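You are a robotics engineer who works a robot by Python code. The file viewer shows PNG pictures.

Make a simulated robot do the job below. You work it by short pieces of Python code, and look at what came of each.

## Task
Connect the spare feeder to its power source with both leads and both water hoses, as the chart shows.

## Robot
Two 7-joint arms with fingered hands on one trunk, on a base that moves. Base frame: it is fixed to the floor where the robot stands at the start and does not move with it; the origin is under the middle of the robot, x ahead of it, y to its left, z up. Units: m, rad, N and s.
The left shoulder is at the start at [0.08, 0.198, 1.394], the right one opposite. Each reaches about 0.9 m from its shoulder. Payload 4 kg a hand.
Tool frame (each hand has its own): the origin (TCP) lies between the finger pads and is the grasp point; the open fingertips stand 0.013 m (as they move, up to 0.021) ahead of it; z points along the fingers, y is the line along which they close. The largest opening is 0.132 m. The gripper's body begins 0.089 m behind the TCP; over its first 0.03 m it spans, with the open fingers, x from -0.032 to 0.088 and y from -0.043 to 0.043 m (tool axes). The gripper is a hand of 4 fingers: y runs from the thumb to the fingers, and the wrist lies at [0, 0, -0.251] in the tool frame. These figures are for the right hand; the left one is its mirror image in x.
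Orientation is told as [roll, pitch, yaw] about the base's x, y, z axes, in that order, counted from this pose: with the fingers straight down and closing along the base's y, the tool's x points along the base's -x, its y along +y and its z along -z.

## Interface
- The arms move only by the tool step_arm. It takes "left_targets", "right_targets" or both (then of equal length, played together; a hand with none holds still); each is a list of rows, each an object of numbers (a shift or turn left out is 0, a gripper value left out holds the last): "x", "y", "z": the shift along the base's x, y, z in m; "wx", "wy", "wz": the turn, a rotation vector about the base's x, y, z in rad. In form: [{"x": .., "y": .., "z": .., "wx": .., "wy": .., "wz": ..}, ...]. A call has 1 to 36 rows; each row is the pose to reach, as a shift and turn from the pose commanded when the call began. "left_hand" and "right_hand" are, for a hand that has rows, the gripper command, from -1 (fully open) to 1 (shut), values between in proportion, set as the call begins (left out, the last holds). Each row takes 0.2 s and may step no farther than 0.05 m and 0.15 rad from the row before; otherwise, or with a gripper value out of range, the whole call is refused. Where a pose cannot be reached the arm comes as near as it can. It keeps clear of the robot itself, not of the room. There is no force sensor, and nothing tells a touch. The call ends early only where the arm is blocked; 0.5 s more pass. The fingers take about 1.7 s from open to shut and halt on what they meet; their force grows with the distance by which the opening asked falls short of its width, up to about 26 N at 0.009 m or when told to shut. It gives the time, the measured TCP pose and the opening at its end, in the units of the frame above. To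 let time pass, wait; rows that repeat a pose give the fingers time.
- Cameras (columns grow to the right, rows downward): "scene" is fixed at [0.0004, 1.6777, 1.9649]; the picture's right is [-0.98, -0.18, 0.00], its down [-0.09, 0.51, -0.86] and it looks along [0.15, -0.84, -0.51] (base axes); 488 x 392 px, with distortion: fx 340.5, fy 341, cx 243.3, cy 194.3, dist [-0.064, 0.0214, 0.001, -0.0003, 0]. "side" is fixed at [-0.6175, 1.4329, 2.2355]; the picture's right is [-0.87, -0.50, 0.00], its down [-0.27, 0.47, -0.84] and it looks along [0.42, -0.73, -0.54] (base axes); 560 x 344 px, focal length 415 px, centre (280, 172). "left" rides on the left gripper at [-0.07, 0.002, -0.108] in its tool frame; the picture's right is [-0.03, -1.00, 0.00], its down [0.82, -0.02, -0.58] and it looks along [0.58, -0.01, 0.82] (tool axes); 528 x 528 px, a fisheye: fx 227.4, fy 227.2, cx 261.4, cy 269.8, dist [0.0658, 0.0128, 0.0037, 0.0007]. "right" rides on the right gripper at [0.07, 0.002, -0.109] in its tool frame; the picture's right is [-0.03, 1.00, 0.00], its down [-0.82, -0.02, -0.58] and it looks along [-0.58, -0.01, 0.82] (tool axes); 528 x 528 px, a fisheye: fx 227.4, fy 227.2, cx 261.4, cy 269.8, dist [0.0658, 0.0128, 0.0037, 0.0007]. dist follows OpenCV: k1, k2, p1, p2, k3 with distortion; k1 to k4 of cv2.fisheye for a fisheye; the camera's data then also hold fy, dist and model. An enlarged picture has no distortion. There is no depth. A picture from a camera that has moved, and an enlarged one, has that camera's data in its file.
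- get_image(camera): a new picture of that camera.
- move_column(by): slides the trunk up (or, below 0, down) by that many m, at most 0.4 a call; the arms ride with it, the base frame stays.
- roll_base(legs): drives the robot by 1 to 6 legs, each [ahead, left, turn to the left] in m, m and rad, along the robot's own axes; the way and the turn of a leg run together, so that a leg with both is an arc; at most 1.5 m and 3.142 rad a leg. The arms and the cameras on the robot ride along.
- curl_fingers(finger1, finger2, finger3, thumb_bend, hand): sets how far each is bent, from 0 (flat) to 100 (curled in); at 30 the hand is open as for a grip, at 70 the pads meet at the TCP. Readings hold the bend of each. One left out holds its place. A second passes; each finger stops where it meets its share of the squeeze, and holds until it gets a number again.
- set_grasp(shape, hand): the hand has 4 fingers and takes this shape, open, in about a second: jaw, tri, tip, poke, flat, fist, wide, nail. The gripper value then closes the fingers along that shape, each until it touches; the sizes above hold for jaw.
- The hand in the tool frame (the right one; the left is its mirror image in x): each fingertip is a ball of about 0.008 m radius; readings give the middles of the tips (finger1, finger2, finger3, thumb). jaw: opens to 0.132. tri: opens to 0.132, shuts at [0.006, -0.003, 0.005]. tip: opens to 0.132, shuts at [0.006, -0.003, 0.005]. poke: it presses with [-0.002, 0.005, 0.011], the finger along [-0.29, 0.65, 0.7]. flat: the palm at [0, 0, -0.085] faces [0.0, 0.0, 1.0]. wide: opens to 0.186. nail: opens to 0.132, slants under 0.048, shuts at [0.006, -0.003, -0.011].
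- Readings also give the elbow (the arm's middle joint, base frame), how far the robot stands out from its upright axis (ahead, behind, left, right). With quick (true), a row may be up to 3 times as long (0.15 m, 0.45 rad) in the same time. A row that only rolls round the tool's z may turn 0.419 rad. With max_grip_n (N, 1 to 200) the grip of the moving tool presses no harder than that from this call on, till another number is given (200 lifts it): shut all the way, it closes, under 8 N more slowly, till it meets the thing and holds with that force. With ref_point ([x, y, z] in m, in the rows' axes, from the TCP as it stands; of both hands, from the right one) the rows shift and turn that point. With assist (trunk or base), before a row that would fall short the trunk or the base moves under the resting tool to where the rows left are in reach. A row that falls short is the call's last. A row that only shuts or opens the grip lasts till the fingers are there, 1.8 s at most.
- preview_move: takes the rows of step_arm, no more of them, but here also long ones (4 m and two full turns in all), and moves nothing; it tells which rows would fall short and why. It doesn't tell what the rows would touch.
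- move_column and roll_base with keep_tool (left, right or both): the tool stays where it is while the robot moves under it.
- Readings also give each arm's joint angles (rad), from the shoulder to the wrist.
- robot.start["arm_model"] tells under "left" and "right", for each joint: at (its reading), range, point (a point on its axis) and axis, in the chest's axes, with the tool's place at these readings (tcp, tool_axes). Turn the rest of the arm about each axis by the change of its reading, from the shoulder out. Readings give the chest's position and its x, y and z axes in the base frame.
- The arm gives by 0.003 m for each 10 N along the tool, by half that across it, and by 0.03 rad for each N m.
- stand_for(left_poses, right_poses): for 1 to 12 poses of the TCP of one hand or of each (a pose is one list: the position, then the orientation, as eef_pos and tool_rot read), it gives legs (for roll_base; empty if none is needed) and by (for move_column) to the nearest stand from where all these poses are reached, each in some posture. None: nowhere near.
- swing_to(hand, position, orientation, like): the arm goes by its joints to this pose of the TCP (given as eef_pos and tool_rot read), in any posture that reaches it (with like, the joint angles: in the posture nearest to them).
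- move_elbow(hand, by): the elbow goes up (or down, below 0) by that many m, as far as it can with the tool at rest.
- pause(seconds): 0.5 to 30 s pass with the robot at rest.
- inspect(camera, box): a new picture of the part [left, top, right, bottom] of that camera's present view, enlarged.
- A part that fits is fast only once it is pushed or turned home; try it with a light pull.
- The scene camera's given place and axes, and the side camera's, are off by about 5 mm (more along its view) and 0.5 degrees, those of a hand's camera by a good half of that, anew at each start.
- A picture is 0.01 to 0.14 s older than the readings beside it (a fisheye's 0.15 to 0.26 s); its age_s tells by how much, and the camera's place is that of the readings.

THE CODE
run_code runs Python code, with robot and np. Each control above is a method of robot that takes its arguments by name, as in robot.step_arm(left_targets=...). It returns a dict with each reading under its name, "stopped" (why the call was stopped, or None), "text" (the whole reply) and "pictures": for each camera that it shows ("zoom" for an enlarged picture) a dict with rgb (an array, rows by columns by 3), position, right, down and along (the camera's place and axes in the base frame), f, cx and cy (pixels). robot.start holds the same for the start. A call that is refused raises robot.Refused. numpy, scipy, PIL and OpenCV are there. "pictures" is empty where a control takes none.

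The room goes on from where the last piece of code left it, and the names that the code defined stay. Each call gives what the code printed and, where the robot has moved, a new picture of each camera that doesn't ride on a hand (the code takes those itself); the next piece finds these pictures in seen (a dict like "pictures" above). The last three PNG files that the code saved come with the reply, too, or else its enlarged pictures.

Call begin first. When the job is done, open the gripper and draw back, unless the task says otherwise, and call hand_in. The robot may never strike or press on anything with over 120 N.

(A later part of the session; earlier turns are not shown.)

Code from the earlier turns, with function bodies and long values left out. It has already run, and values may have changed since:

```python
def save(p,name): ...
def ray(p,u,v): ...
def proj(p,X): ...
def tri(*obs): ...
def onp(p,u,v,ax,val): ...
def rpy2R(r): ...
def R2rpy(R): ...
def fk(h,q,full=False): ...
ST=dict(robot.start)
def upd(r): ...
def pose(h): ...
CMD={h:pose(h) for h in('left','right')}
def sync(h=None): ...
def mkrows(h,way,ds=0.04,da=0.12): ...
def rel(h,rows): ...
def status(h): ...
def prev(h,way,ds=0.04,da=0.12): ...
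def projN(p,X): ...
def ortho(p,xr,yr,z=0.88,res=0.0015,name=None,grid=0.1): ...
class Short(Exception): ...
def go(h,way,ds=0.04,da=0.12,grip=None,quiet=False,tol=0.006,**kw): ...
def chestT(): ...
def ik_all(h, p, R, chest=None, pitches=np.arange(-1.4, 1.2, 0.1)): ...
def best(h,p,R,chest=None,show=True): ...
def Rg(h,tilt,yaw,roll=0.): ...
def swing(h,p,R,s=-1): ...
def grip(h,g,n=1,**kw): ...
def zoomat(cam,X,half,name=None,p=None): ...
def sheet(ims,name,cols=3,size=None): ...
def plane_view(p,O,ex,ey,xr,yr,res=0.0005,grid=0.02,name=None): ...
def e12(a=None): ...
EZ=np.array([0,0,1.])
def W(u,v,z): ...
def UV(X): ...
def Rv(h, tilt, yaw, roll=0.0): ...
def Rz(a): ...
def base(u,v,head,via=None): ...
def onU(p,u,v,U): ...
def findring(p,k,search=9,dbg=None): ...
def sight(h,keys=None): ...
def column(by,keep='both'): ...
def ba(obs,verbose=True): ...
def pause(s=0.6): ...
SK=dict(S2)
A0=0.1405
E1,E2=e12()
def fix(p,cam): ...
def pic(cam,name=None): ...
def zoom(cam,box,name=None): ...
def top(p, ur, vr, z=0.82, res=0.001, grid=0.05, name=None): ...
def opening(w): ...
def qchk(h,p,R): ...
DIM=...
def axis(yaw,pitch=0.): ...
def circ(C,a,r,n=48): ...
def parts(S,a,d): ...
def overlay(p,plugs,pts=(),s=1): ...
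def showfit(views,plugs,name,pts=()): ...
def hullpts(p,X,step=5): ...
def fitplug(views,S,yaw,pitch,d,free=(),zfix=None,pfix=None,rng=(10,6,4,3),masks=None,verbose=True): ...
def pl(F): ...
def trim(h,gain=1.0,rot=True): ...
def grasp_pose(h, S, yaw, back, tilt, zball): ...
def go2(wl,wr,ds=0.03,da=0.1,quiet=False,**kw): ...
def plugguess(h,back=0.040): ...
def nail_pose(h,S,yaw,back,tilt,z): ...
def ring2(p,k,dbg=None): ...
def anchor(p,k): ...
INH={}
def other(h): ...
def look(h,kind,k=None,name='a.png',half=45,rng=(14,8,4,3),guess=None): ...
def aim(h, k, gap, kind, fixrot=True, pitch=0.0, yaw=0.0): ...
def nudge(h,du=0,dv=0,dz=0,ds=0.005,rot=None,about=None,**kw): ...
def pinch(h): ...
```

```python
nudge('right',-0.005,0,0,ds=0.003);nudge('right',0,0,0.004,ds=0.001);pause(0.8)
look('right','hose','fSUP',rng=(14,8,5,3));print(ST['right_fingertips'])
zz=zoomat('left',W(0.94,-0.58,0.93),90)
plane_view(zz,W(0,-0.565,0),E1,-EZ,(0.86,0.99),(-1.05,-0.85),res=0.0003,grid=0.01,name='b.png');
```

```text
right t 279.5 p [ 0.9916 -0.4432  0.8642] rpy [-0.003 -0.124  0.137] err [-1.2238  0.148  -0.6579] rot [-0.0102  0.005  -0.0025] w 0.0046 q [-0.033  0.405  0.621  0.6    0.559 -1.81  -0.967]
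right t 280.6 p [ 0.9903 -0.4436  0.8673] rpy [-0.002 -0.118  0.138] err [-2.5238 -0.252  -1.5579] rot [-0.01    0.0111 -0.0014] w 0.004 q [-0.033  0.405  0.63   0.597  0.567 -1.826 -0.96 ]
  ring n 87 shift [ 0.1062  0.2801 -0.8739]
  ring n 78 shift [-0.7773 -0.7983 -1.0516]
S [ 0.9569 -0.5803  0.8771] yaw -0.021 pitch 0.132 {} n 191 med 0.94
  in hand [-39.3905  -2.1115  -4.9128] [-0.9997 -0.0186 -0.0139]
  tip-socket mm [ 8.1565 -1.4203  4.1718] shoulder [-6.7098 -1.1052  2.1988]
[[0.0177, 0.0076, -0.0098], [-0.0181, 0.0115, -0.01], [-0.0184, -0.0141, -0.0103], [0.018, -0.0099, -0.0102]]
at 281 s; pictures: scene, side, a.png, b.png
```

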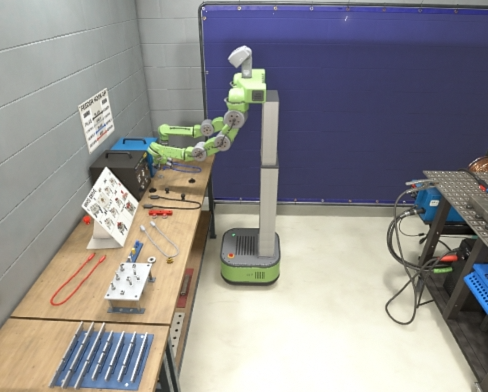

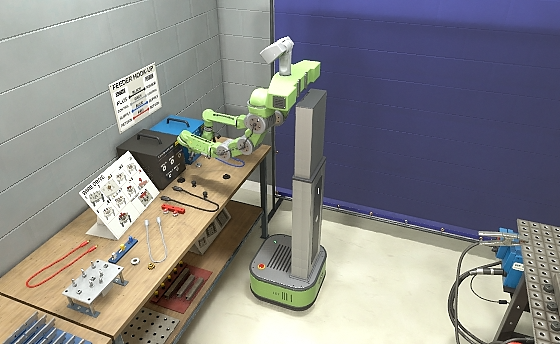

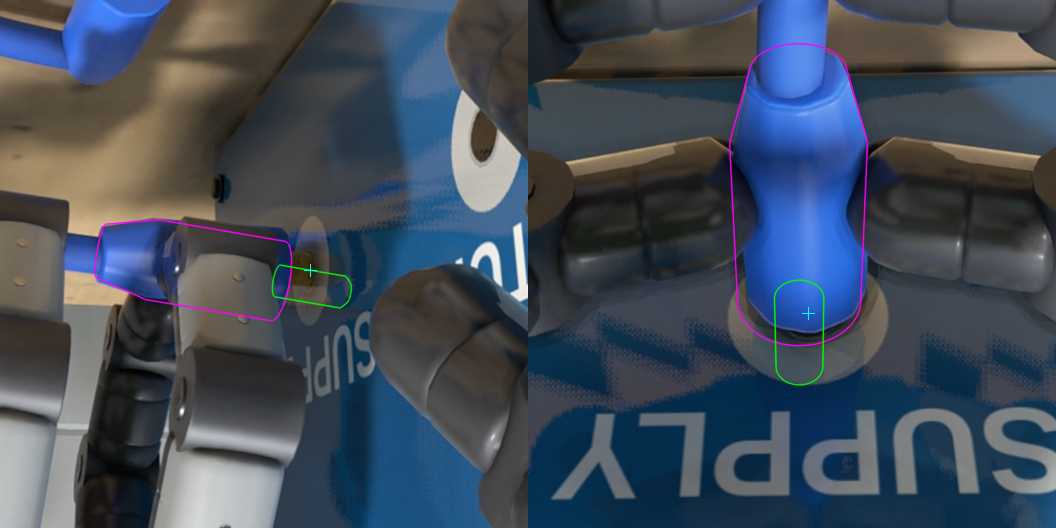

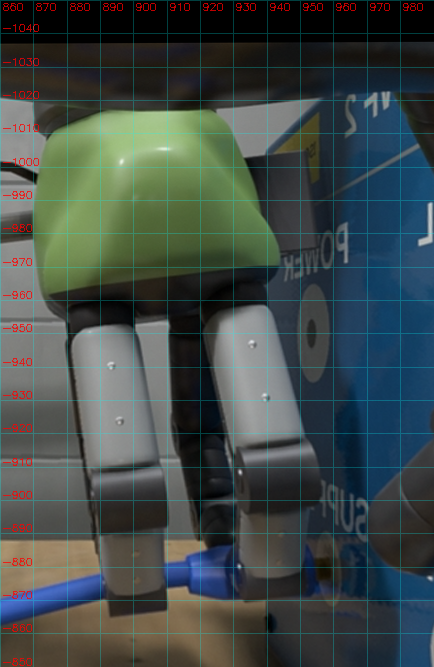

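```python
def sideview(h,k,L=0.075,name=None,res=0.00015):
    zs=anchor(zoomat(other(h),SK[k]-E1*0.025,45),k);zo=anchor(zoomat(h,SK[k]-E1*0.02,50),k)
    a=plane_view(zs,SK[k],E1,-EZ,(-L,0.015),(-0.025,0.025),res=res,grid=0.005)
    b=plane_view(zo,SK[k],E1,-E2,(-L,0.015),(-0.025,0.025),res=res,grid=0.005)
    if name: sheet([a,b],name,1)
    return a,b
sideview('right','fSUP',name='a.png');
```

```text
ring n 89 shift [ 0.0617  0.2663 -0.8799]
  ring n 78 shift [-0.7574 -0.756  -1.0253]
at 281 s; pictures: a.png
```

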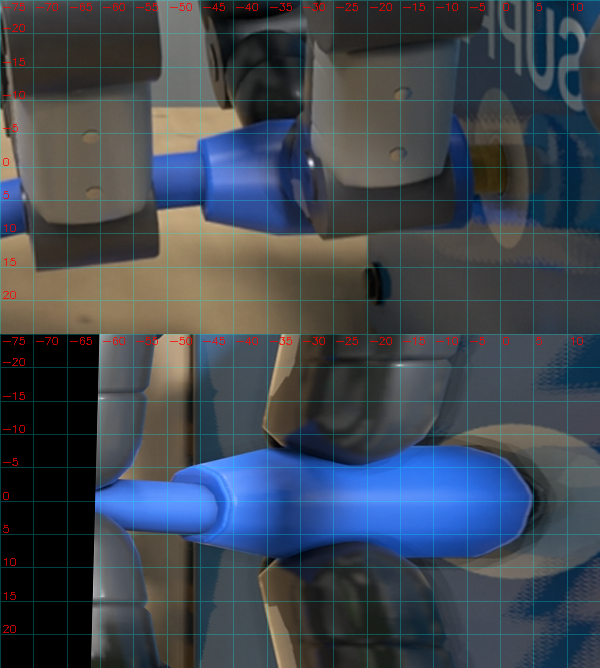

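```python
for i in range(3):
    nudge('right',0.002,0,0,ds=0.002,tol=0.02);print('   u',UV(pose('right')[0])*1000,UV(CMD['right'][0])*1000,ST['right_fingertips'])
pause();sideview('right','fSUP',name='a.png');
```

```text
right t 281.9 p [ 0.9904 -0.4438  0.8675] rpy [-0.004 -0.118  0.138] err [-4.4041 -0.7321 -1.3579] rot [-0.012   0.0108 -0.0016] w 0.0038 q [-0.033  0.408  0.627  0.595  0.565 -1.824 -0.962]
   u [ 918.4917 -578.1207  867.5   ] [ 922.955  -578.0126  868.8579] [[0.0177, 0.0076, -0.0098], [-0.0181, 0.0115, -0.01], [-0.0184, -0.0141, -0.0103], [0.018, -0.0099, -0.0102]]
right t 282.3 p [ 0.9916 -0.4444  0.866 ] rpy [-0.004 -0.12   0.139] err [-5.1844 -1.6121 -2.8579] rot [-0.0117  0.0088 -0.0007] w 0.0038 q [-0.033  0.419  0.618  0.588  0.562 -1.817 -0.965]
   u [ 919.5959 -578.8828  866.    ] [ 924.955  -578.0126  868.8579] [[0.0177, 0.0076, -0.0098], [-0.0181, 0.0115, -0.01], [-0.0184, -0.0141, -0.0103], [0.018, -0.0099, -0.0102]]
right t 282.8 p [ 0.9926 -0.4431  0.867 ] rpy [-0.003 -0.119  0.14 ] err [-6.1647 -0.5922 -1.8579] rot [-0.0109  0.01    0.0005] w 0.0035 q [-0.033  0.428  0.611  0.583  0.56  -1.813 -0.967]
   u [ 920.7681 -577.7357  867.    ] [ 926.955  -578.0126  868.8579] [[0.0177, 0.0076, -0.0098], [-0.0181, 0.0115, -0.01], [-0.0184, -0.0141, -0.0103], [0.018, -0.0099, -0.0102]]
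  ring n 82 shift [ 1.1347  0.4608 -0.1998]
  ring n 76 shift [-0.4391 -0.1656 -0.5991]
at 283 s; pictures: scene, side, a.png
```

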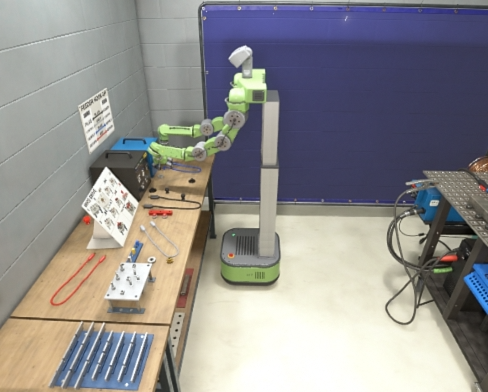

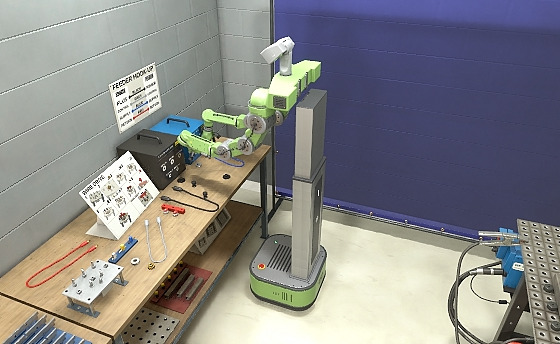

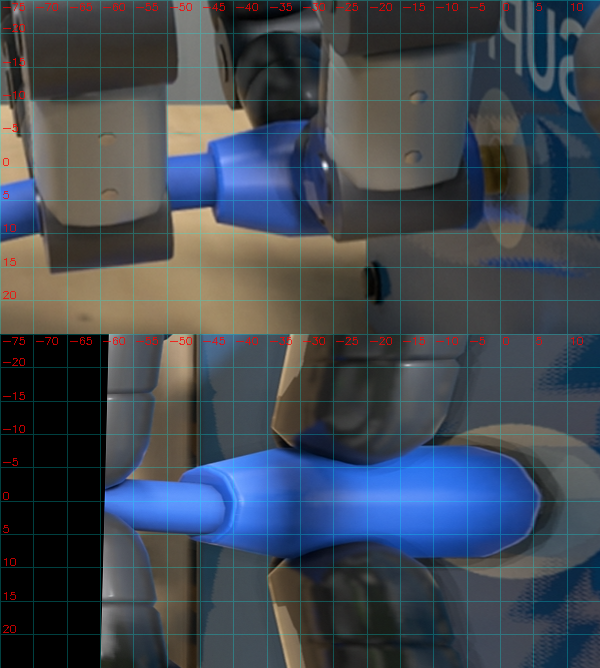

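```python
for i in range(3):
    nudge('right',0.002,0,0,ds=0.002,tol=0.03,rot=-E2*0.01,about=pinch('right')-E1*0.006);print('   u',UV(pose('right')[0])*1000,UV(CMD['right'][0])*1000,ST['right_fingertips'])
pause();sideview('right','fSUP',name='a.png');
```

```text
right t 284.1 p [ 0.9936 -0.4437  0.8664] rpy [-0.006 -0.123  0.143] err [-7.2145 -1.4821 -2.3419] rot [-0.0147  0.0155  0.003 ] w 0.0033 q [-0.033  0.431  0.604  0.585  0.555 -1.803 -0.974]
   u [ 921.6742 -578.4698  866.4   ] [ 929.0252 -578.0126  868.7419] [[0.0177, 0.0076, -0.0098], [-0.0181, 0.0115, -0.01], [-0.0184, -0.0141, -0.0103], [0.018, -0.0099, -0.0102]]
right t 284.9 p [ 0.9932 -0.4432  0.8658] rpy [ 0.001 -0.139  0.145] err [-9.666  -1.2723 -2.8266] rot [-0.007   0.0105  0.0059] w 0.0036 q [-0.031  0.422  0.604  0.595  0.553 -1.787 -0.986]
   u [ 921.3482 -577.9187  865.8   ] [ 931.0971 -578.0126  868.6266] [[0.0177, 0.0076, -0.0098], [-0.0181, 0.0115, -0.01], [-0.0184, -0.0141, -0.0103], [0.018, -0.0099, -0.0102]]
right t 285.8 p [ 0.9981 -0.4435  0.8661] rpy [ 0.    -0.149  0.14 ] err [-6.8193 -1.8627 -2.412 ] rot [-0.008   0.0104  0.0007] w 0.0037 q [-0.031  0.424  0.6    0.599  0.546 -1.773 -0.988]
   u [ 926.1579 -578.9019  866.1   ] [ 933.1709 -578.0126  868.512 ] [[0.0177, 0.0076, -0.0098], [-0.0181, 0.0115, -0.01], [-0.0184, -0.0141, -0.0103], [0.0178, -0.0098, -0.011]]
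  ring n 49 shift [ 1.1807  0.4767 -0.1943]
  ring n 66 shift [0.0714 1.234  0.0992]
at 286 s; pictures: scene, side, a.png
```

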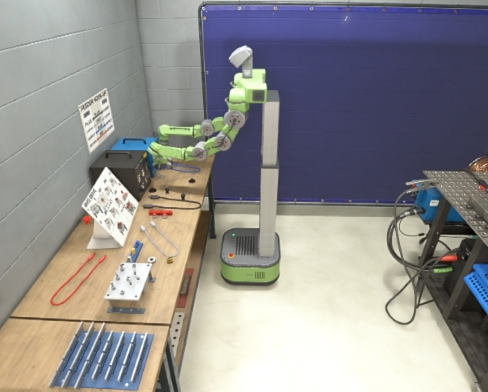

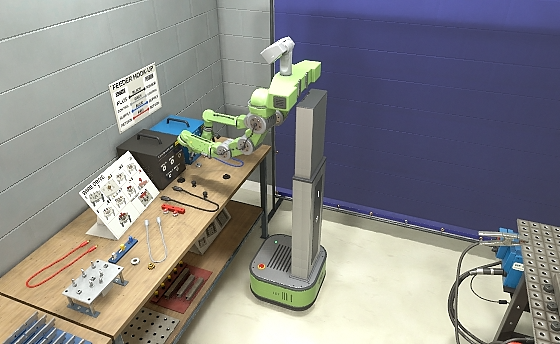

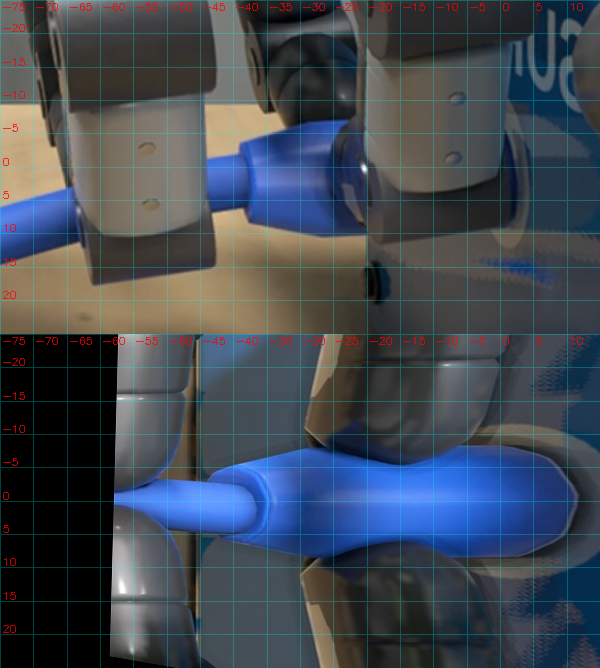

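```python
nudge('right',-0.007,0,-0.002,ds=0.003,tol=0.03);print('   u',UV(pose('right')[0])*1000,UV(CMD['right'][0])*1000)
nudge('right',-0.004,0,0,ds=0.002,tol=0.03);print('   u',UV(pose('right')[0])*1000,UV(CMD['right'][0])*1000)
pause();sideview('right','fSUP',name='a.png');
```

```text
right t 287.4 p [ 0.9979 -0.4432  0.8663] rpy [ 0.002 -0.155  0.139] err [-0.0883 -0.5824 -0.212 ] rot [-0.0052  0.0047 -0.    ] w 0.0039 q [-0.033  0.394  0.625  0.618  0.55  -1.782 -0.981]
   u [ 926.0019 -578.5769  866.3   ] [ 926.1709 -578.0126  866.512 ]
right t 288.0 p [ 0.9976 -0.4416  0.8671] rpy [ 0.004 -0.156  0.139] err [3.5723 1.5777 0.588 ] rot [-0.0031  0.004   0.0003] w 0.0037 q [-0.031  0.379  0.637  0.628  0.555 -1.789 -0.977]
   u [ 925.9289 -576.9506  867.1   ] [ 922.1709 -578.0126  866.512 ]
  ring n 54 shift [ 0.6358 -0.061   1.0375]
  ring n 64 shift [-0.524   0.8364 -0.7442]
at 289 s; pictures: scene, side, a.png
```

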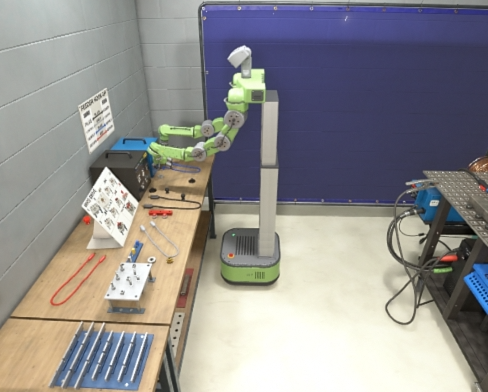

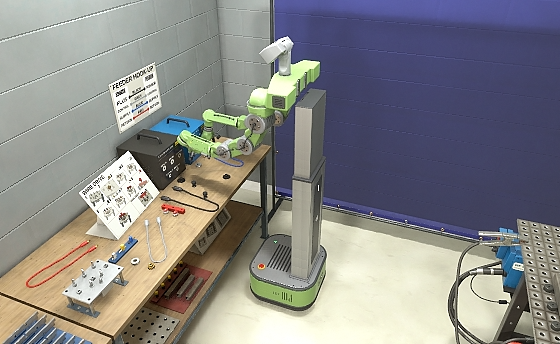

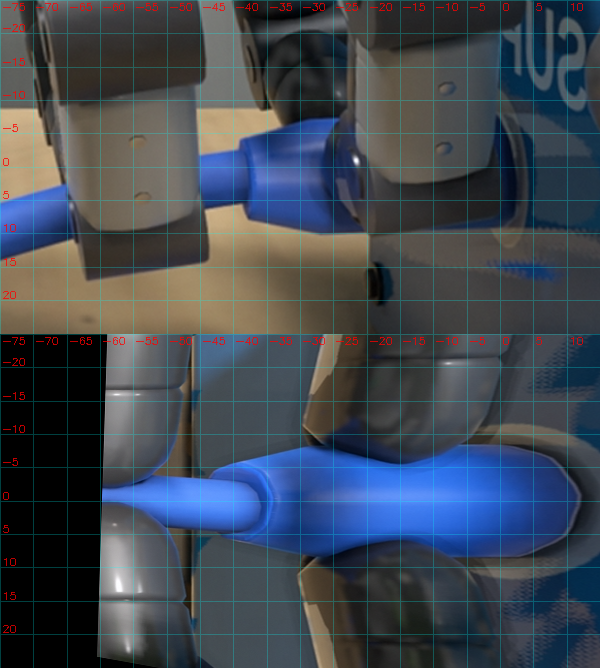

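```python
nudge('right',0.004,0,0,ds=0.004,tol=0.03)
grip('right',opening(0.032),n=2)
nudge('right',-0.012,0,0.03,ds=0.012)
go('right',(W(0.84,-0.66,0.96),Rv('right',0.2,A0)),ds=0.02)
go('left',(W(0.82,-0.40,0.96),Rv('left',0.3,A0-0.8)),ds=0.03);pause(0.8)
p=pic('right','a.png');top(p,(0.56,1.0),(-0.8,-0.3),z=0.828,res=0.0007,name='b.png');zoomat('left',W(0.92,-0.55,0.86),60,'c.png');
```

```text
right t 289.1 p [ 0.9976 -0.4417  0.8671] rpy [ 0.004 -0.155  0.14 ] err [-0.3883  0.9176  0.588 ] rot [-0.0032  0.005   0.0013] w 0.0037 q [-0.031  0.391  0.628  0.618  0.553 -1.784 -0.981]
right grip 0.5151515151515151 w 0.0332 bend [65.0, 65.0, 65.0, 50.0] tips [[0.0176, 0.0232, -0.0112], [-0.0185, 0.0241, -0.0115], [-0.0176, -0.0238, -0.0106], [0.0172, -0.0241, -0.0105]]
right t 291.6 p [ 0.9853 -0.4438  0.8966] rpy [ 0.003 -0.163  0.14 ] err [-0.8066  0.498   0.088 ] rot [-0.0031 -0.0031  0.0011] w 0.0332 q [-0.031  0.295  0.761  0.679  0.611 -1.908 -0.922]
right t 293.4 p [ 0.9222 -0.5356  0.9607] rpy [-0.009 -0.202  0.143] err [-1.9479  0.2643  0.7   ] rot [-0.0084 -0.0032  0.0007] w 0.0332 q [ 0.141 -0.103  1.136  0.937  0.803 -2.21  -0.923]
left t 295.3 p [ 0.8696 -0.2826  0.9601] rpy [-0.004  0.299  2.484] err [ 1.6649 -1.3729  0.1   ] rot [ 0.0036 -0.0015  0.0031] w 0.0879 q [-0.342  0.005  0.873  1.155  0.902 -2.194 -1.213]
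at 296 s; pictures: scene, side, a.png, b.png, c.png
```

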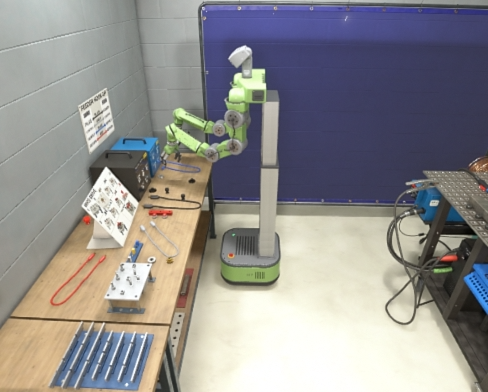

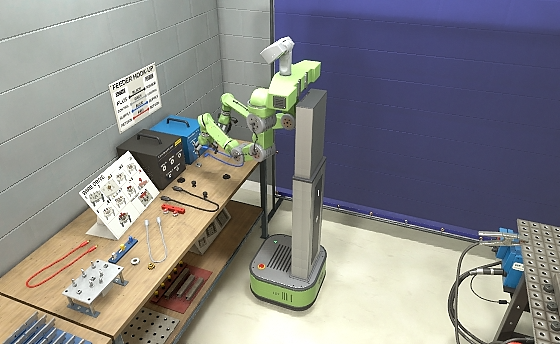

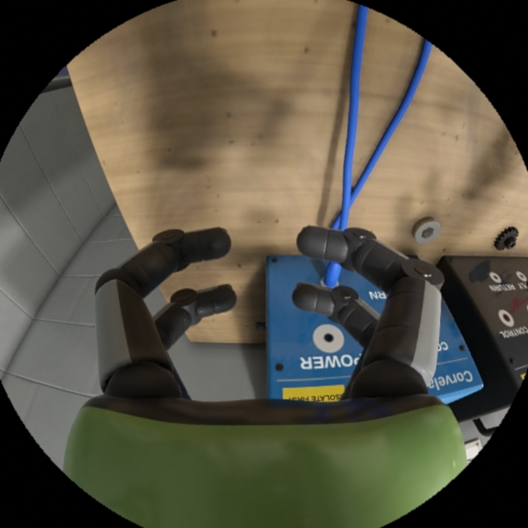

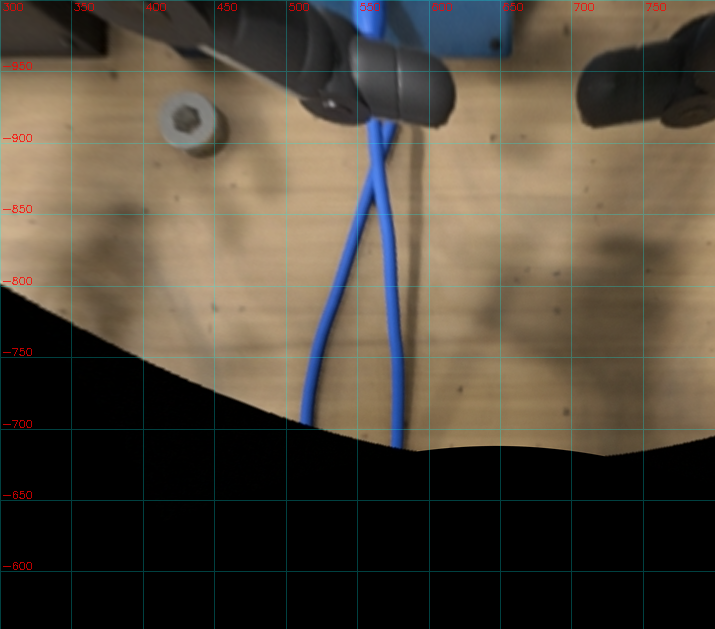

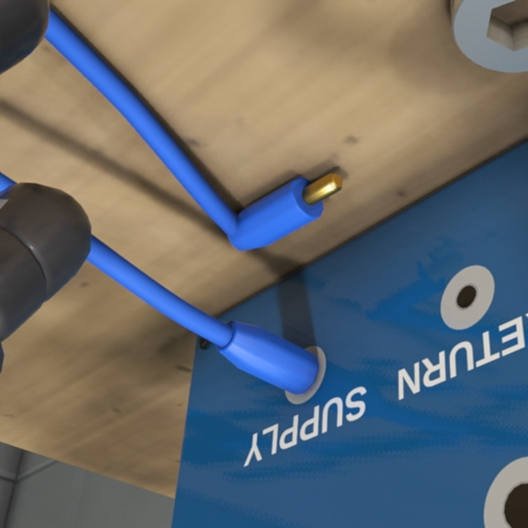

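```python
upd(robot.set_grasp(shape='jaw',hand='right'))
go('left',(W(0.80,-0.28,0.97),Rv('left',0.3,A0-0.8)))
go('right',(W(0.745,-0.52,0.90),Rv('right',0.0,A0-0.15)),grip=opening(0.028));trim('right');pause(0.8)
p=pic('right','a.png');q=pic('left','c.png')
a=top(p,(0.6,0.96),(-0.66,-0.36),z=0.825,res=0.0006,grid=0.02);b=top(q,(0.6,0.96),(-0.66,-0.36),z=0.825,res=0.0006,grid=0.02);sheet([a,b],'b.png',2)
```

```text
left t 298.4 p [ 0.8313 -0.1649  0.9705] rpy [-0.002  0.301  2.482] err [-0.0276  0.3103  0.5   ] rot [ 0.0009 -0.002   0.0005] w 0.0879 q [-0.068 -0.197  1.012  1.274  1.086 -2.356 -1.344]
right t 300.5 p [ 0.8103 -0.4107  0.9006] rpy [-0.005 -0.006 -0.009] err [-0.1787 -0.1525  0.6   ] rot [-0.0051 -0.006   0.0005] w 0.0279 q [-0.194 -0.365  1.276  0.916  0.833 -2.3   -0.387]
right t 301.1 p [ 0.811  -0.4103  0.9017] rpy [ 0.     0.006 -0.007] err [0.5213 0.2475 1.7   ] rot [0.     0.006  0.0025] w 0.0268 q [-0.187 -0.351  1.274  0.899  0.846 -2.306 -0.387]
at 302 s; pictures: scene, side, a.png, c.png, b.png
```

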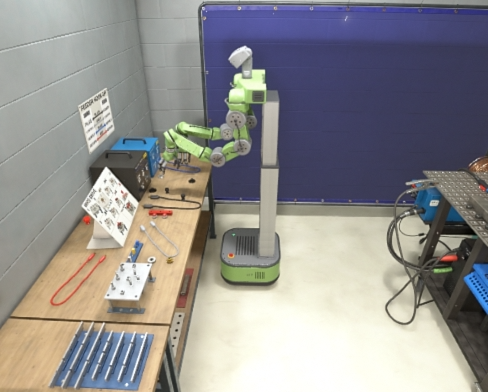

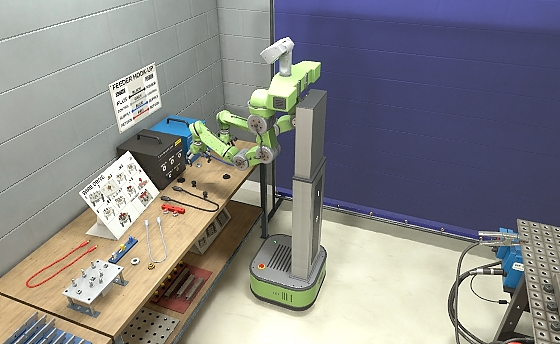

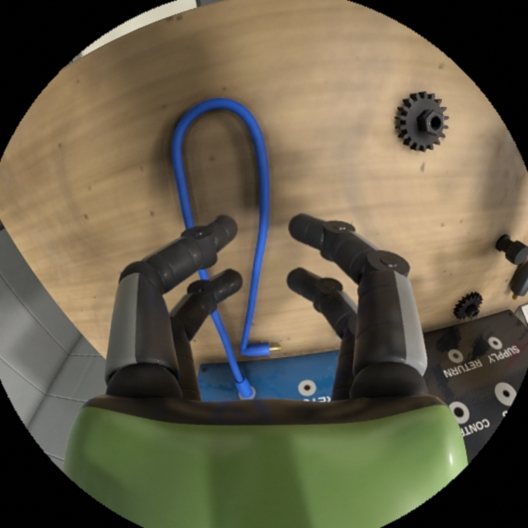

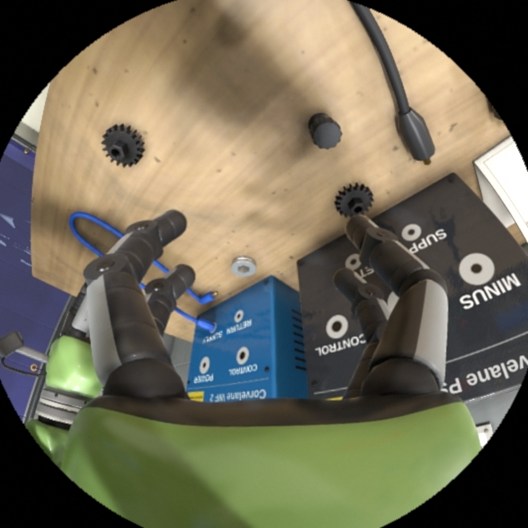

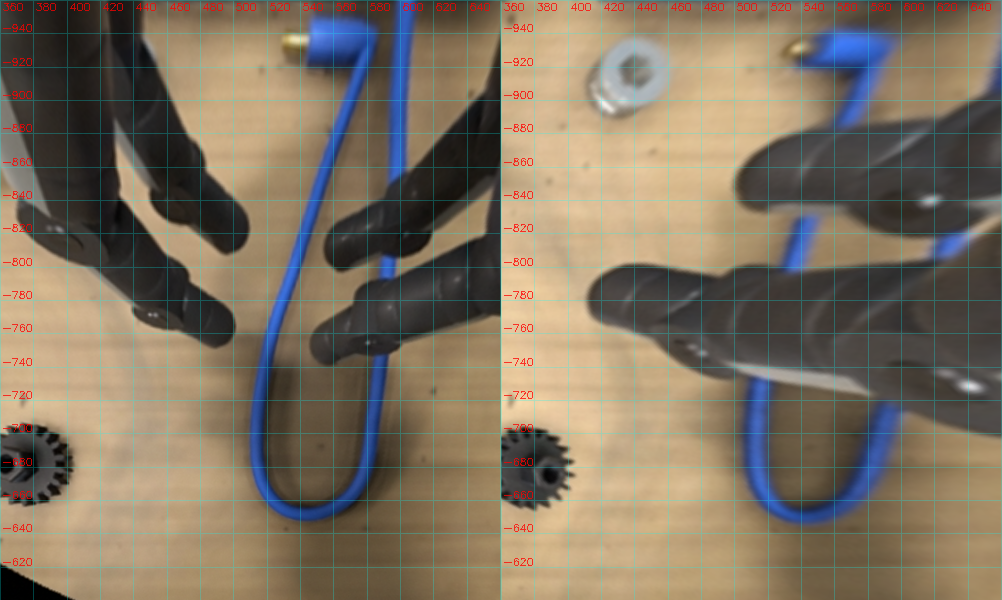

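```python
Rq=Rv('right',0.0,A0-0.24)
go('right',(W(0.755,-0.5215,0.85),Rq),ds=0.02,grip=opening(0.024));go('right',(W(0.755,-0.5215,0.835),Rq),ds=0.005)
grip('right',1.0);pause(0.5)
go('right',[(W(0.735,-0.515,0.845),Rv('right',0,A0-0.12)),(W(0.705,-0.505,0.86),Rv('right',0,A0+0.02))],ds=0.008,da=0.04);pause();print(ST['right_fingertips'])
pic('right','a.png');pic('left','b.png');
```

```text
right t 303.0 p [ 0.8198 -0.4103  0.8512] rpy [-0.001  0.005 -0.096] err [-0.7902  0.3323  1.2   ] rot [-0.0005  0.0051  0.0035] w 0.0227 q [-0.18  -0.279  1.119  0.874  0.731 -2.122 -0.421]
right t 303.9 p [ 0.8211 -0.4109  0.8358] rpy [-0.001  0.005 -0.096] err [ 0.5098 -0.2677  0.8   ] rot [-0.0005  0.0051  0.0035] w 0.0236 q [-0.18  -0.26   1.072  0.867  0.702 -2.07  -0.452]
right grip 1.0 w 0.0001 bend [70.0, 70.0, 69.0, 70.0] tips [[0.0183, 0.0078, 0.0062], [-0.0177, 0.0081, 0.0074], [-0.0185, -0.0083, 0.0078], [0.0189, -0.0094, 0.0063]]
right t 307.9 p [ 0.7681 -0.4011  0.8618] rpy [-0.001  0.005  0.158] err [-0.6723  0.1968  1.8   ] rot [-0.0018  0.0048 -0.0025] w 0.0001 q [-0.251 -0.492  1.215  1.033  0.771 -2.196 -0.564]
[[0.0183, 0.0078, 0.0062], [-0.018, 0.0068, 0.007], [-0.0179, -0.0074, 0.006], [0.0188, -0.0085, 0.006]]
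at 309 s; pictures: scene, side, a.png, b.png
```

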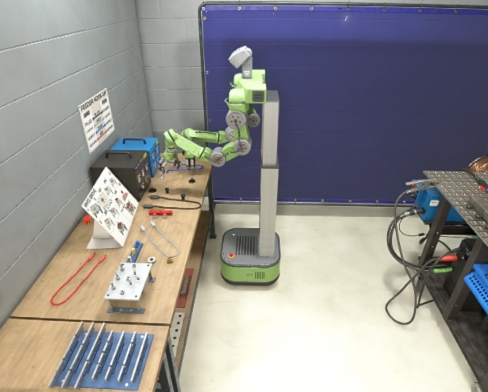

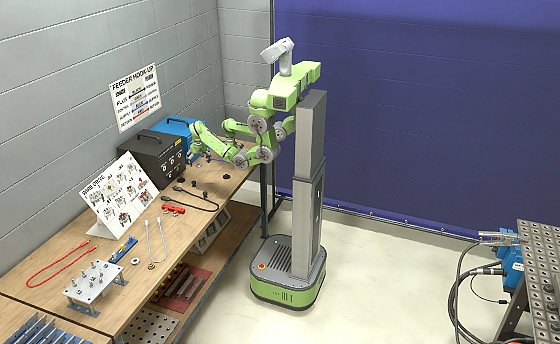

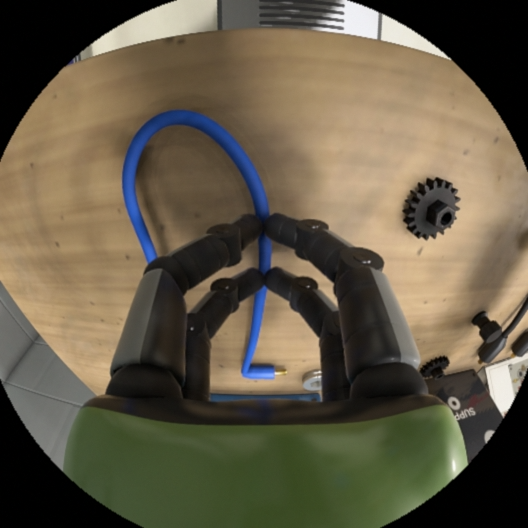

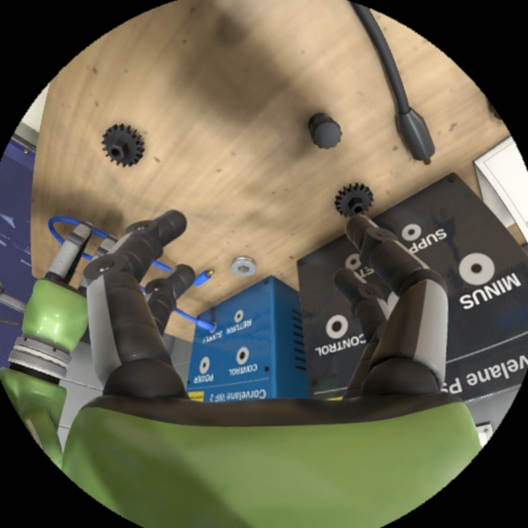

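```python
go('left',(W(0.80,-0.22,0.97),Rv('left',0.45,A0-0.9)))
go('right',[(W(0.70,-0.50,0.90),Rv('right',0.2,A0+0.05)),(W(0.71,-0.47,0.91),Rv('right',0.25,A0+0.55))],ds=0.01,da=0.05);pause(1.0);print(ST['right_fingertips'])
p=pic('right','a.png');q=pic('left','b.png');zoom('scene',[140,140,210,200],'c.png');
```

```text
left t 309.6 p [ 0.8244 -0.1059  0.9696] rpy [-0.001  0.448  2.381] err [ 1.4747 -0.0984 -0.4   ] rot [ 0.002   0.0008 -0.0007] w 0.0879 q [ 0.169 -0.223  0.972  1.332  1.253 -2.313 -1.637]
right t 313.4 p [ 0.7683 -0.3646  0.9107] rpy [-0.004 -0.246  0.688] err [-0.5217  1.3415  0.7   ] rot [-0.0055  0.0006 -0.0035] w 0.0001 q [-0.3   -0.628  1.196  1.365  0.766 -2.087 -1.093]
[[0.0182, 0.0069, 0.0057], [-0.0184, 0.0071, 0.0057], [-0.0189, -0.0083, 0.0058], [0.0188, -0.0085, 0.006]]
at 315 s; pictures: scene, side, a.png, b.png, c.png
```

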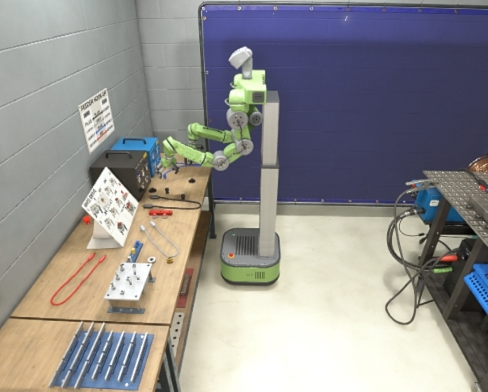

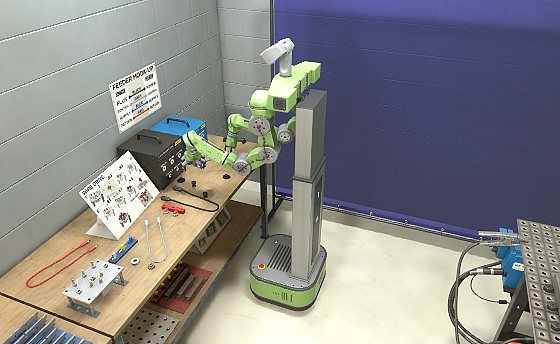

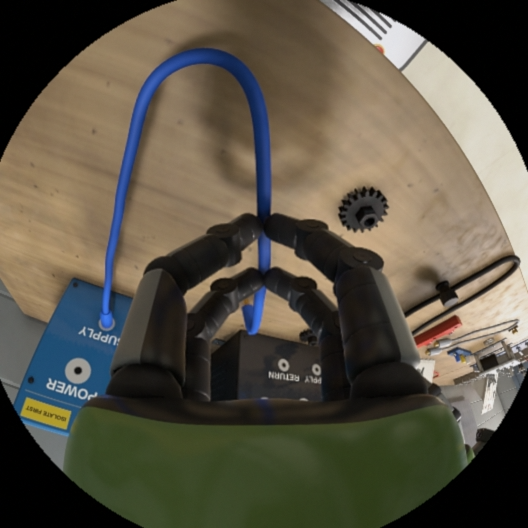

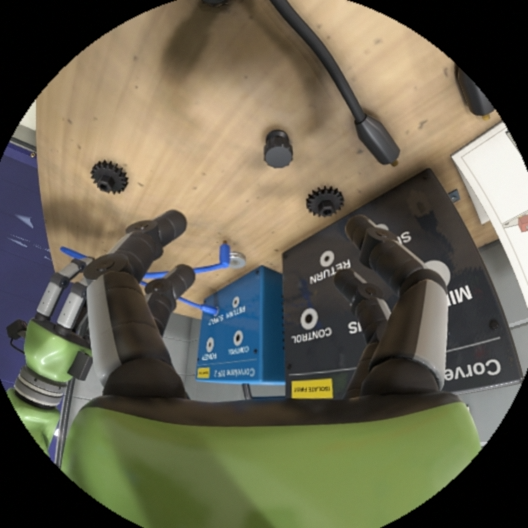

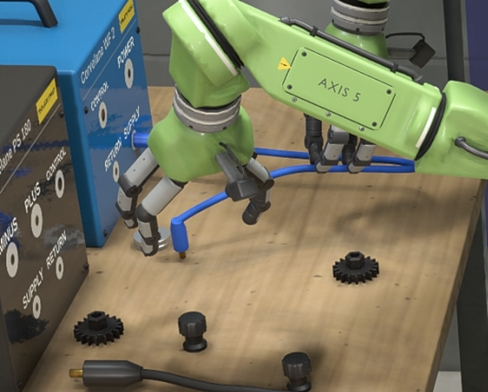

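```python
J,e=tri((q,225,264),(p,252,331));print(UV(J),e)
o,d=ray(q,224,241);t=(J[:2]-o[:2])@d[:2]/(d[:2]@d[:2]);print(UV(o+d*t))
```

```text
[ 0.8704 -0.3931  0.87  ] [0. 0.]
[ 0.8655 -0.3957  0.8291]
at 315 s; pictures: none, as the robot has not moved
```

```python
p0,Rq=CMD['right'];a=axis(0.5)
p1=p0+W(0.008,0.028,0.012)
way=[(p0+EZ*0.012,Rq),(p1,Rq)]
go('right',way,ds=0.008);pause(1.0)
p1=p1-EZ*0.012
way=[(p1-a*0.055*np.sin(t)-EZ*0.05*(1-np.cos(t)),Rq) for t in(0,0.3,0.6,0.9,1.2,1.5)]
way.append((way[-1][0]-a*0.012,Rv('right',0.12,A0+0.55)))
go('right',way,ds=0.006,da=0.03);pause(0.8)
p=pic('right','a.png');q=pic('left');top(q,(0.6,0.96),(-0.56,-0.2),z=0.828,res=0.0006,grid=0.02,name='b.png');zoom('scene',[140,140,210,200],'c.png');
```

```text
right t 316.4 p [ 0.7724 -0.3367  0.9229] rpy [-0.004 -0.245  0.688] err [-0.4218  0.3971  0.9   ] rot [-0.0062  0.0014 -0.0035] w 0.0001 q [-0.37  -0.574  1.229  1.3    0.766 -2.117 -1.007]
right t 322.2 p [ 0.7194 -0.3767  0.8623] rpy [-0.001 -0.115  0.692] err [ 0.1881  0.3538 -1.2369] rot [-0.004   0.0032  0.0014] w 0.0001 q [-0.36  -0.71   1.169  1.353  0.735 -2.094 -1.042]
at 323 s; pictures: scene, side, a.png, b.png, c.png
```

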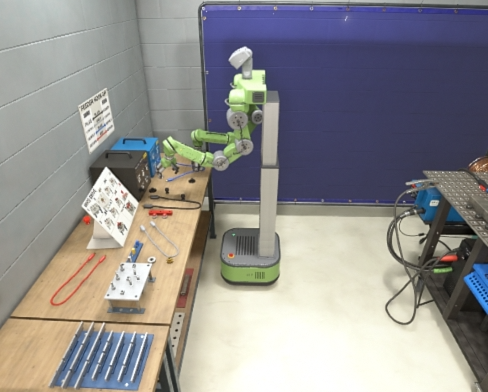

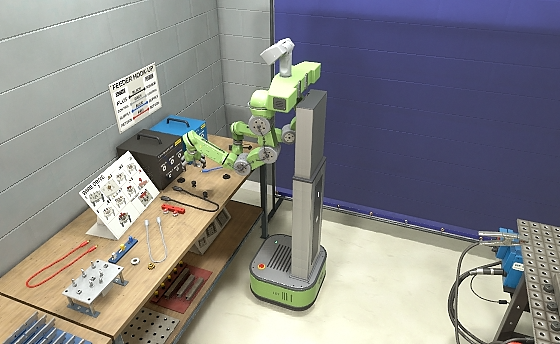

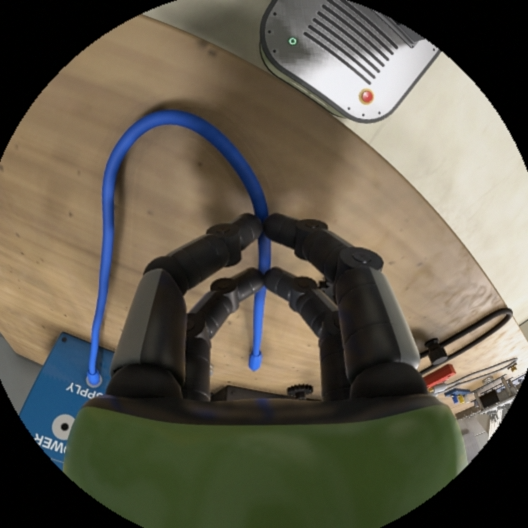

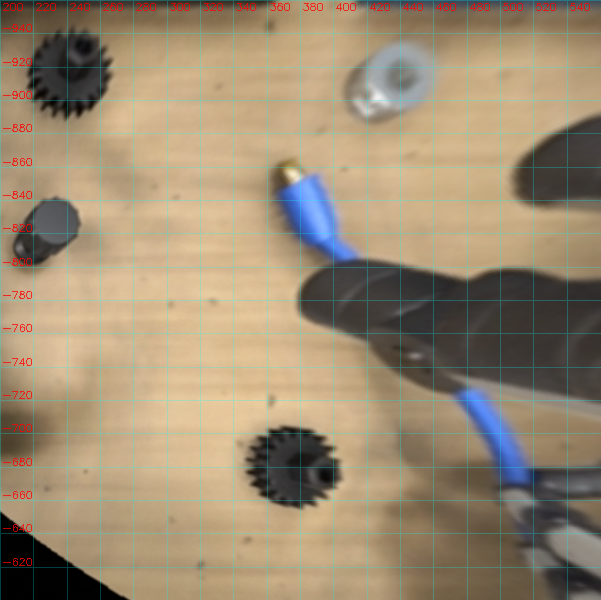

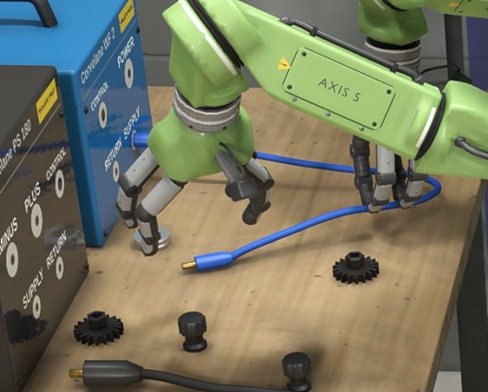

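```python
def hover(h,kind,S,yaw,w,tilt=0.08,dz=0.05,zc=None,via=(),name='a.png',shape='nail'):
    zc=zc or 0.8205+DIM[kind]['r']
    R=Rv(h,tilt,A0+yaw);P=S-axis(yaw)*0.039;P[2]=0.83+dz
    go(h,list(via)+[(P,R)],grip=opening(w),ds=0.03);trim(h);pause(0.8)
    S=np.array([S[0],S[1],zc]);z=zoomat(h,S-axis(yaw)*0.015,55)
    F=fitplug([z],S,yaw,0.0,DIM[kind],zfix=zc,pfix=0.01,rng=(30,20,10,5,3))
    sheet([overlay(z,[pl(F)]),pic(h)],name,2);return F
upd(robot.set_grasp(shape='nail',hand='left'))
F=hover('left','hose',W(0.85,-0.378,0),0.45,0.030,via=[(W(0.82,-0.30,0.95),Rv('left',0.1,A0+0.45))])
```

```text
left t 327.9 p [ 0.8625 -0.2774  0.881 ] rpy [-0.005  0.079 -2.549] err [ 0.3372 -0.443   1.    ] rot [0.0036 0.0036 0.0025] w 0.0318 q [-0.431  0.127  0.913  0.695  0.642 -2.08   0.005]
left t 328.8 p [ 0.863  -0.2777  0.879 ] rpy [-0.003  0.079 -2.551] err [ 0.8372 -0.743  -1.    ] rot [0.0019 0.0025 0.0003] w 0.0318 q [-0.429  0.127  0.909  0.695  0.639 -2.073  0.002]
S [ 0.8496 -0.3768  0.829 ] yaw 0.438 pitch 0.009 {} n 143 med 1.16
at 330 s; pictures: scene, side, a.png
```

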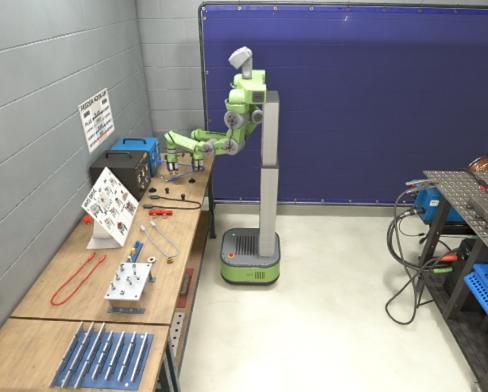

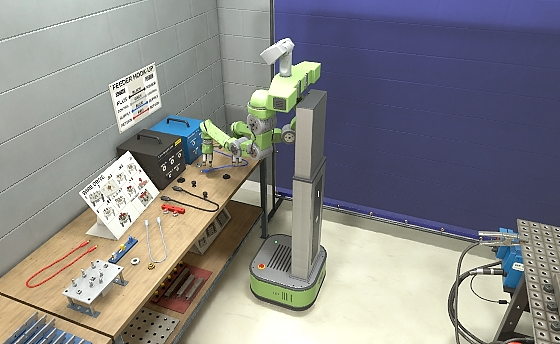

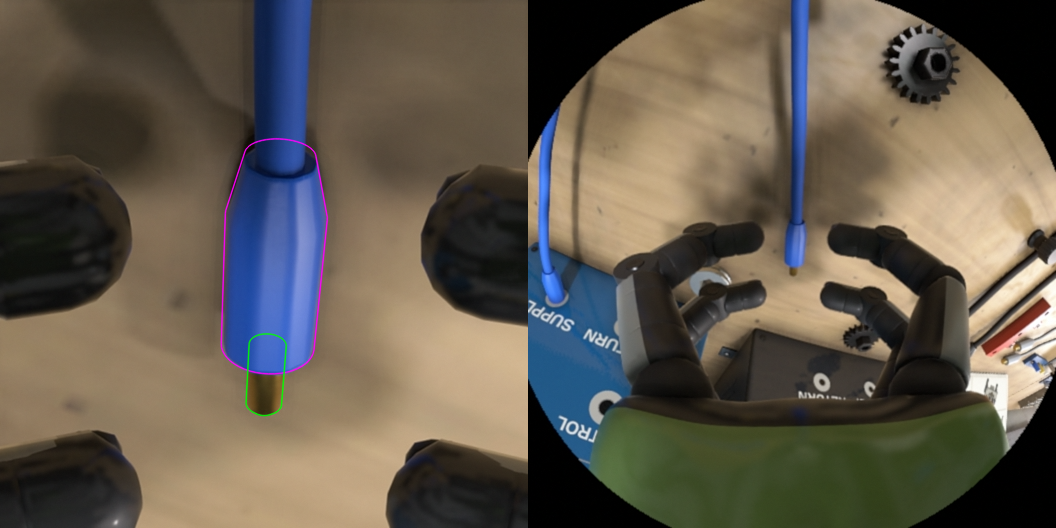

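```python
def take(h,F,back=0.039,tilt=0.08,z=0.820):
    pg,Rq=nail_pose(h,F[0],F[1],back,tilt,z)
    go(h,(pg+EZ*0.012,Rq),ds=0.02,quiet=True);go(h,(pg,Rq),ds=0.004);zA=zoomat(h,pg+EZ*.01,60)
    grip(h,1.0);pause(0.6);zB=zoomat(h,pg+EZ*.01,60);status(h)
    go(h,(pg+EZ*0.035,Rq),ds=0.008);pause();print(ST[h+'_fingertips']);zC=zoomat(h,CMD[h][0]+EZ*.01,60)
    sheet([zA,zB,zC],'a.png')
    p,R=pose(h);a=Rq.T@axis(F[1]);INH[h]=(Rq.T@(F[0]-pg),a);print(INH[h])
take('left',F)
grip('right',opening(0.035),n=2)
p,R=CMD['right'];go('right',[(p+EZ*0.05,R),(W(0.72,-0.60,0.96),Rv('right',0.3,A0+0.6))],ds=0.02);pause()
pic('right','b.png');
```

```text
left t 332.1 p [ 0.8627 -0.2752  0.8197] rpy [ 0.001  0.079 -2.567] err [ 0.6139 -0.2337 -0.3   ] rot [-0.0014  0.0003 -0.0043] w 0.0318 q [-0.422  0.166  0.75   0.691  0.546 -1.887 -0.113]
left grip 1.0 w 0.0077 bend [75.0, 73.0, 72.0, 60.0] tips [[-0.0183, 0.0067, -0.0117], [0.018, 0.0129, -0.0126], [0.0176, -0.0147, -0.0121], [-0.0191, -0.01, -0.0121]]
left t 335.1 p [ 0.864  -0.2747  0.8194] rpy [ 0.003  0.077 -2.567] err [ 1.9139  0.2663 -0.6   ] rot [-0.0041  0.0009 -0.0044] w 0.009 q [-0.422  0.168  0.749  0.691  0.545 -1.883 -0.113]
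left t 336.6 p [ 0.8626 -0.2752  0.8535] rpy [ 0.003  0.079 -2.567] err [ 0.5139 -0.2337 -1.5   ] rot [-0.0031 -0.0008 -0.0044] w 0.0083 q [-0.424  0.131  0.852  0.707  0.602 -1.998 -0.059]
[[-0.0178, 0.0079, -0.0125], [0.018, 0.0129, -0.0126], [0.0179, -0.0129, -0.0119], [-0.0196, -0.009, -0.0132]]
(array([ 0.0387, -0.    , -0.0059]), array([ 0.9968, -0.    ,  0.0799]))
right grip 0.4696969696969697 w 0.0332 bend [59.0, 59.0, 59.0, 60.0] tips [[0.0183, 0.0252, 0.0049], [-0.0182, 0.0263, 0.0047], [-0.0187, -0.0268, 0.0065], [0.0189, -0.0258, 0.006]]
right t 342.4 p [ 0.7967 -0.4936  0.9593] rpy [ 0.001 -0.293  0.738] err [-0.2281 -0.3398 -0.7   ] rot [-0.004   0.0058 -0.0022] w 0.0338 q [ 0.143 -0.689  1.337  1.4    1.04  -2.295 -1.4  ]
at 344 s; pictures: scene, side, a.png, b.png
```

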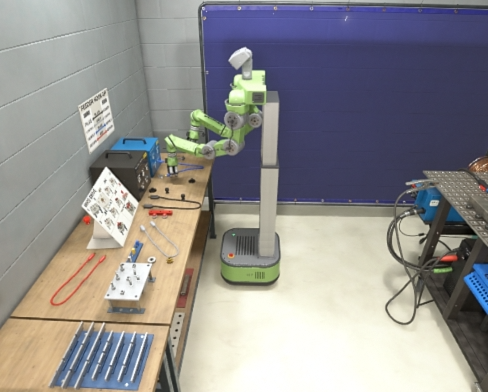

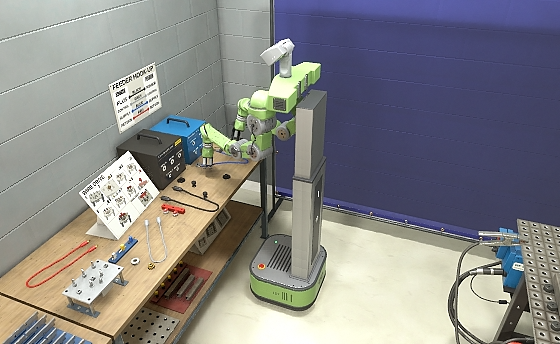

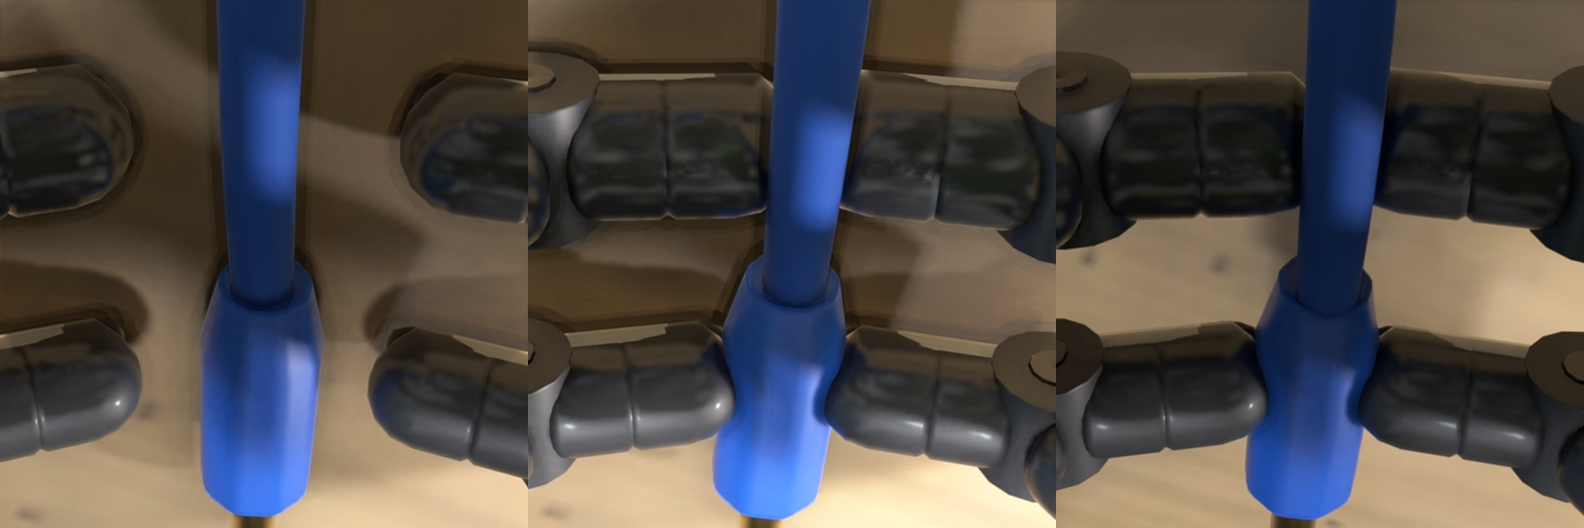

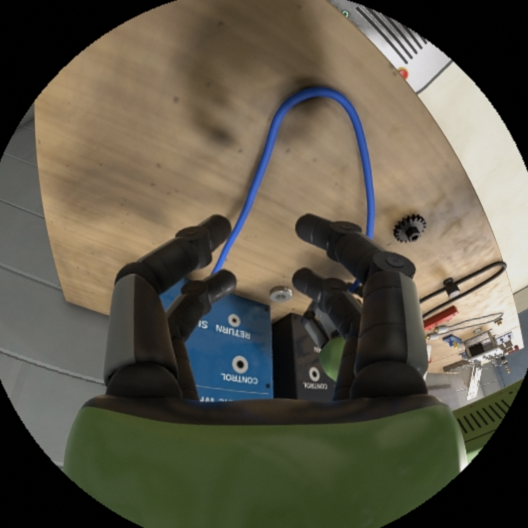

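```python
go('left',[(W(0.83,-0.385,0.885),Rv('left',0.08,A0+0.45)),(W(0.885,-0.33,0.885),Rv('left',0.08,A0+0.45)),(W(0.89,-0.27,0.885),Rv('left',0.08,A0+0.4))],ds=0.012)
go('right',(W(0.76,-0.50,0.97),Rv('right',0.3,A0+0.9)),grip=-0.8);pause()
p=pic('right','a.png');top(p,(0.6,0.96),(-0.62,-0.14),z=0.826,res=0.0007,grid=0.05,name='b.png');pic('left','c.png');
```

```text
left t 352.1 p [ 0.9184 -0.142   0.8842] rpy [ 0.005  0.084 -2.598] err [-0.6403  0.7054 -0.8   ] rot [-0.0022 -0.006   0.0027] w 0.0082 q [-0.148  0.314  0.771  0.625  0.623 -2.004 -0.361]
right t 354.3 p [ 0.8224 -0.3902  0.9699] rpy [ 0.    -0.293  1.036] err [-0.1301 -1.556  -0.1   ] rot [-0.006   0.0036 -0.0045] w 0.1187 q [-0.105 -0.464  1.328  1.185  1.063 -2.313 -1.435]
at 357 s; pictures: scene, side, a.png, b.png, c.png
```

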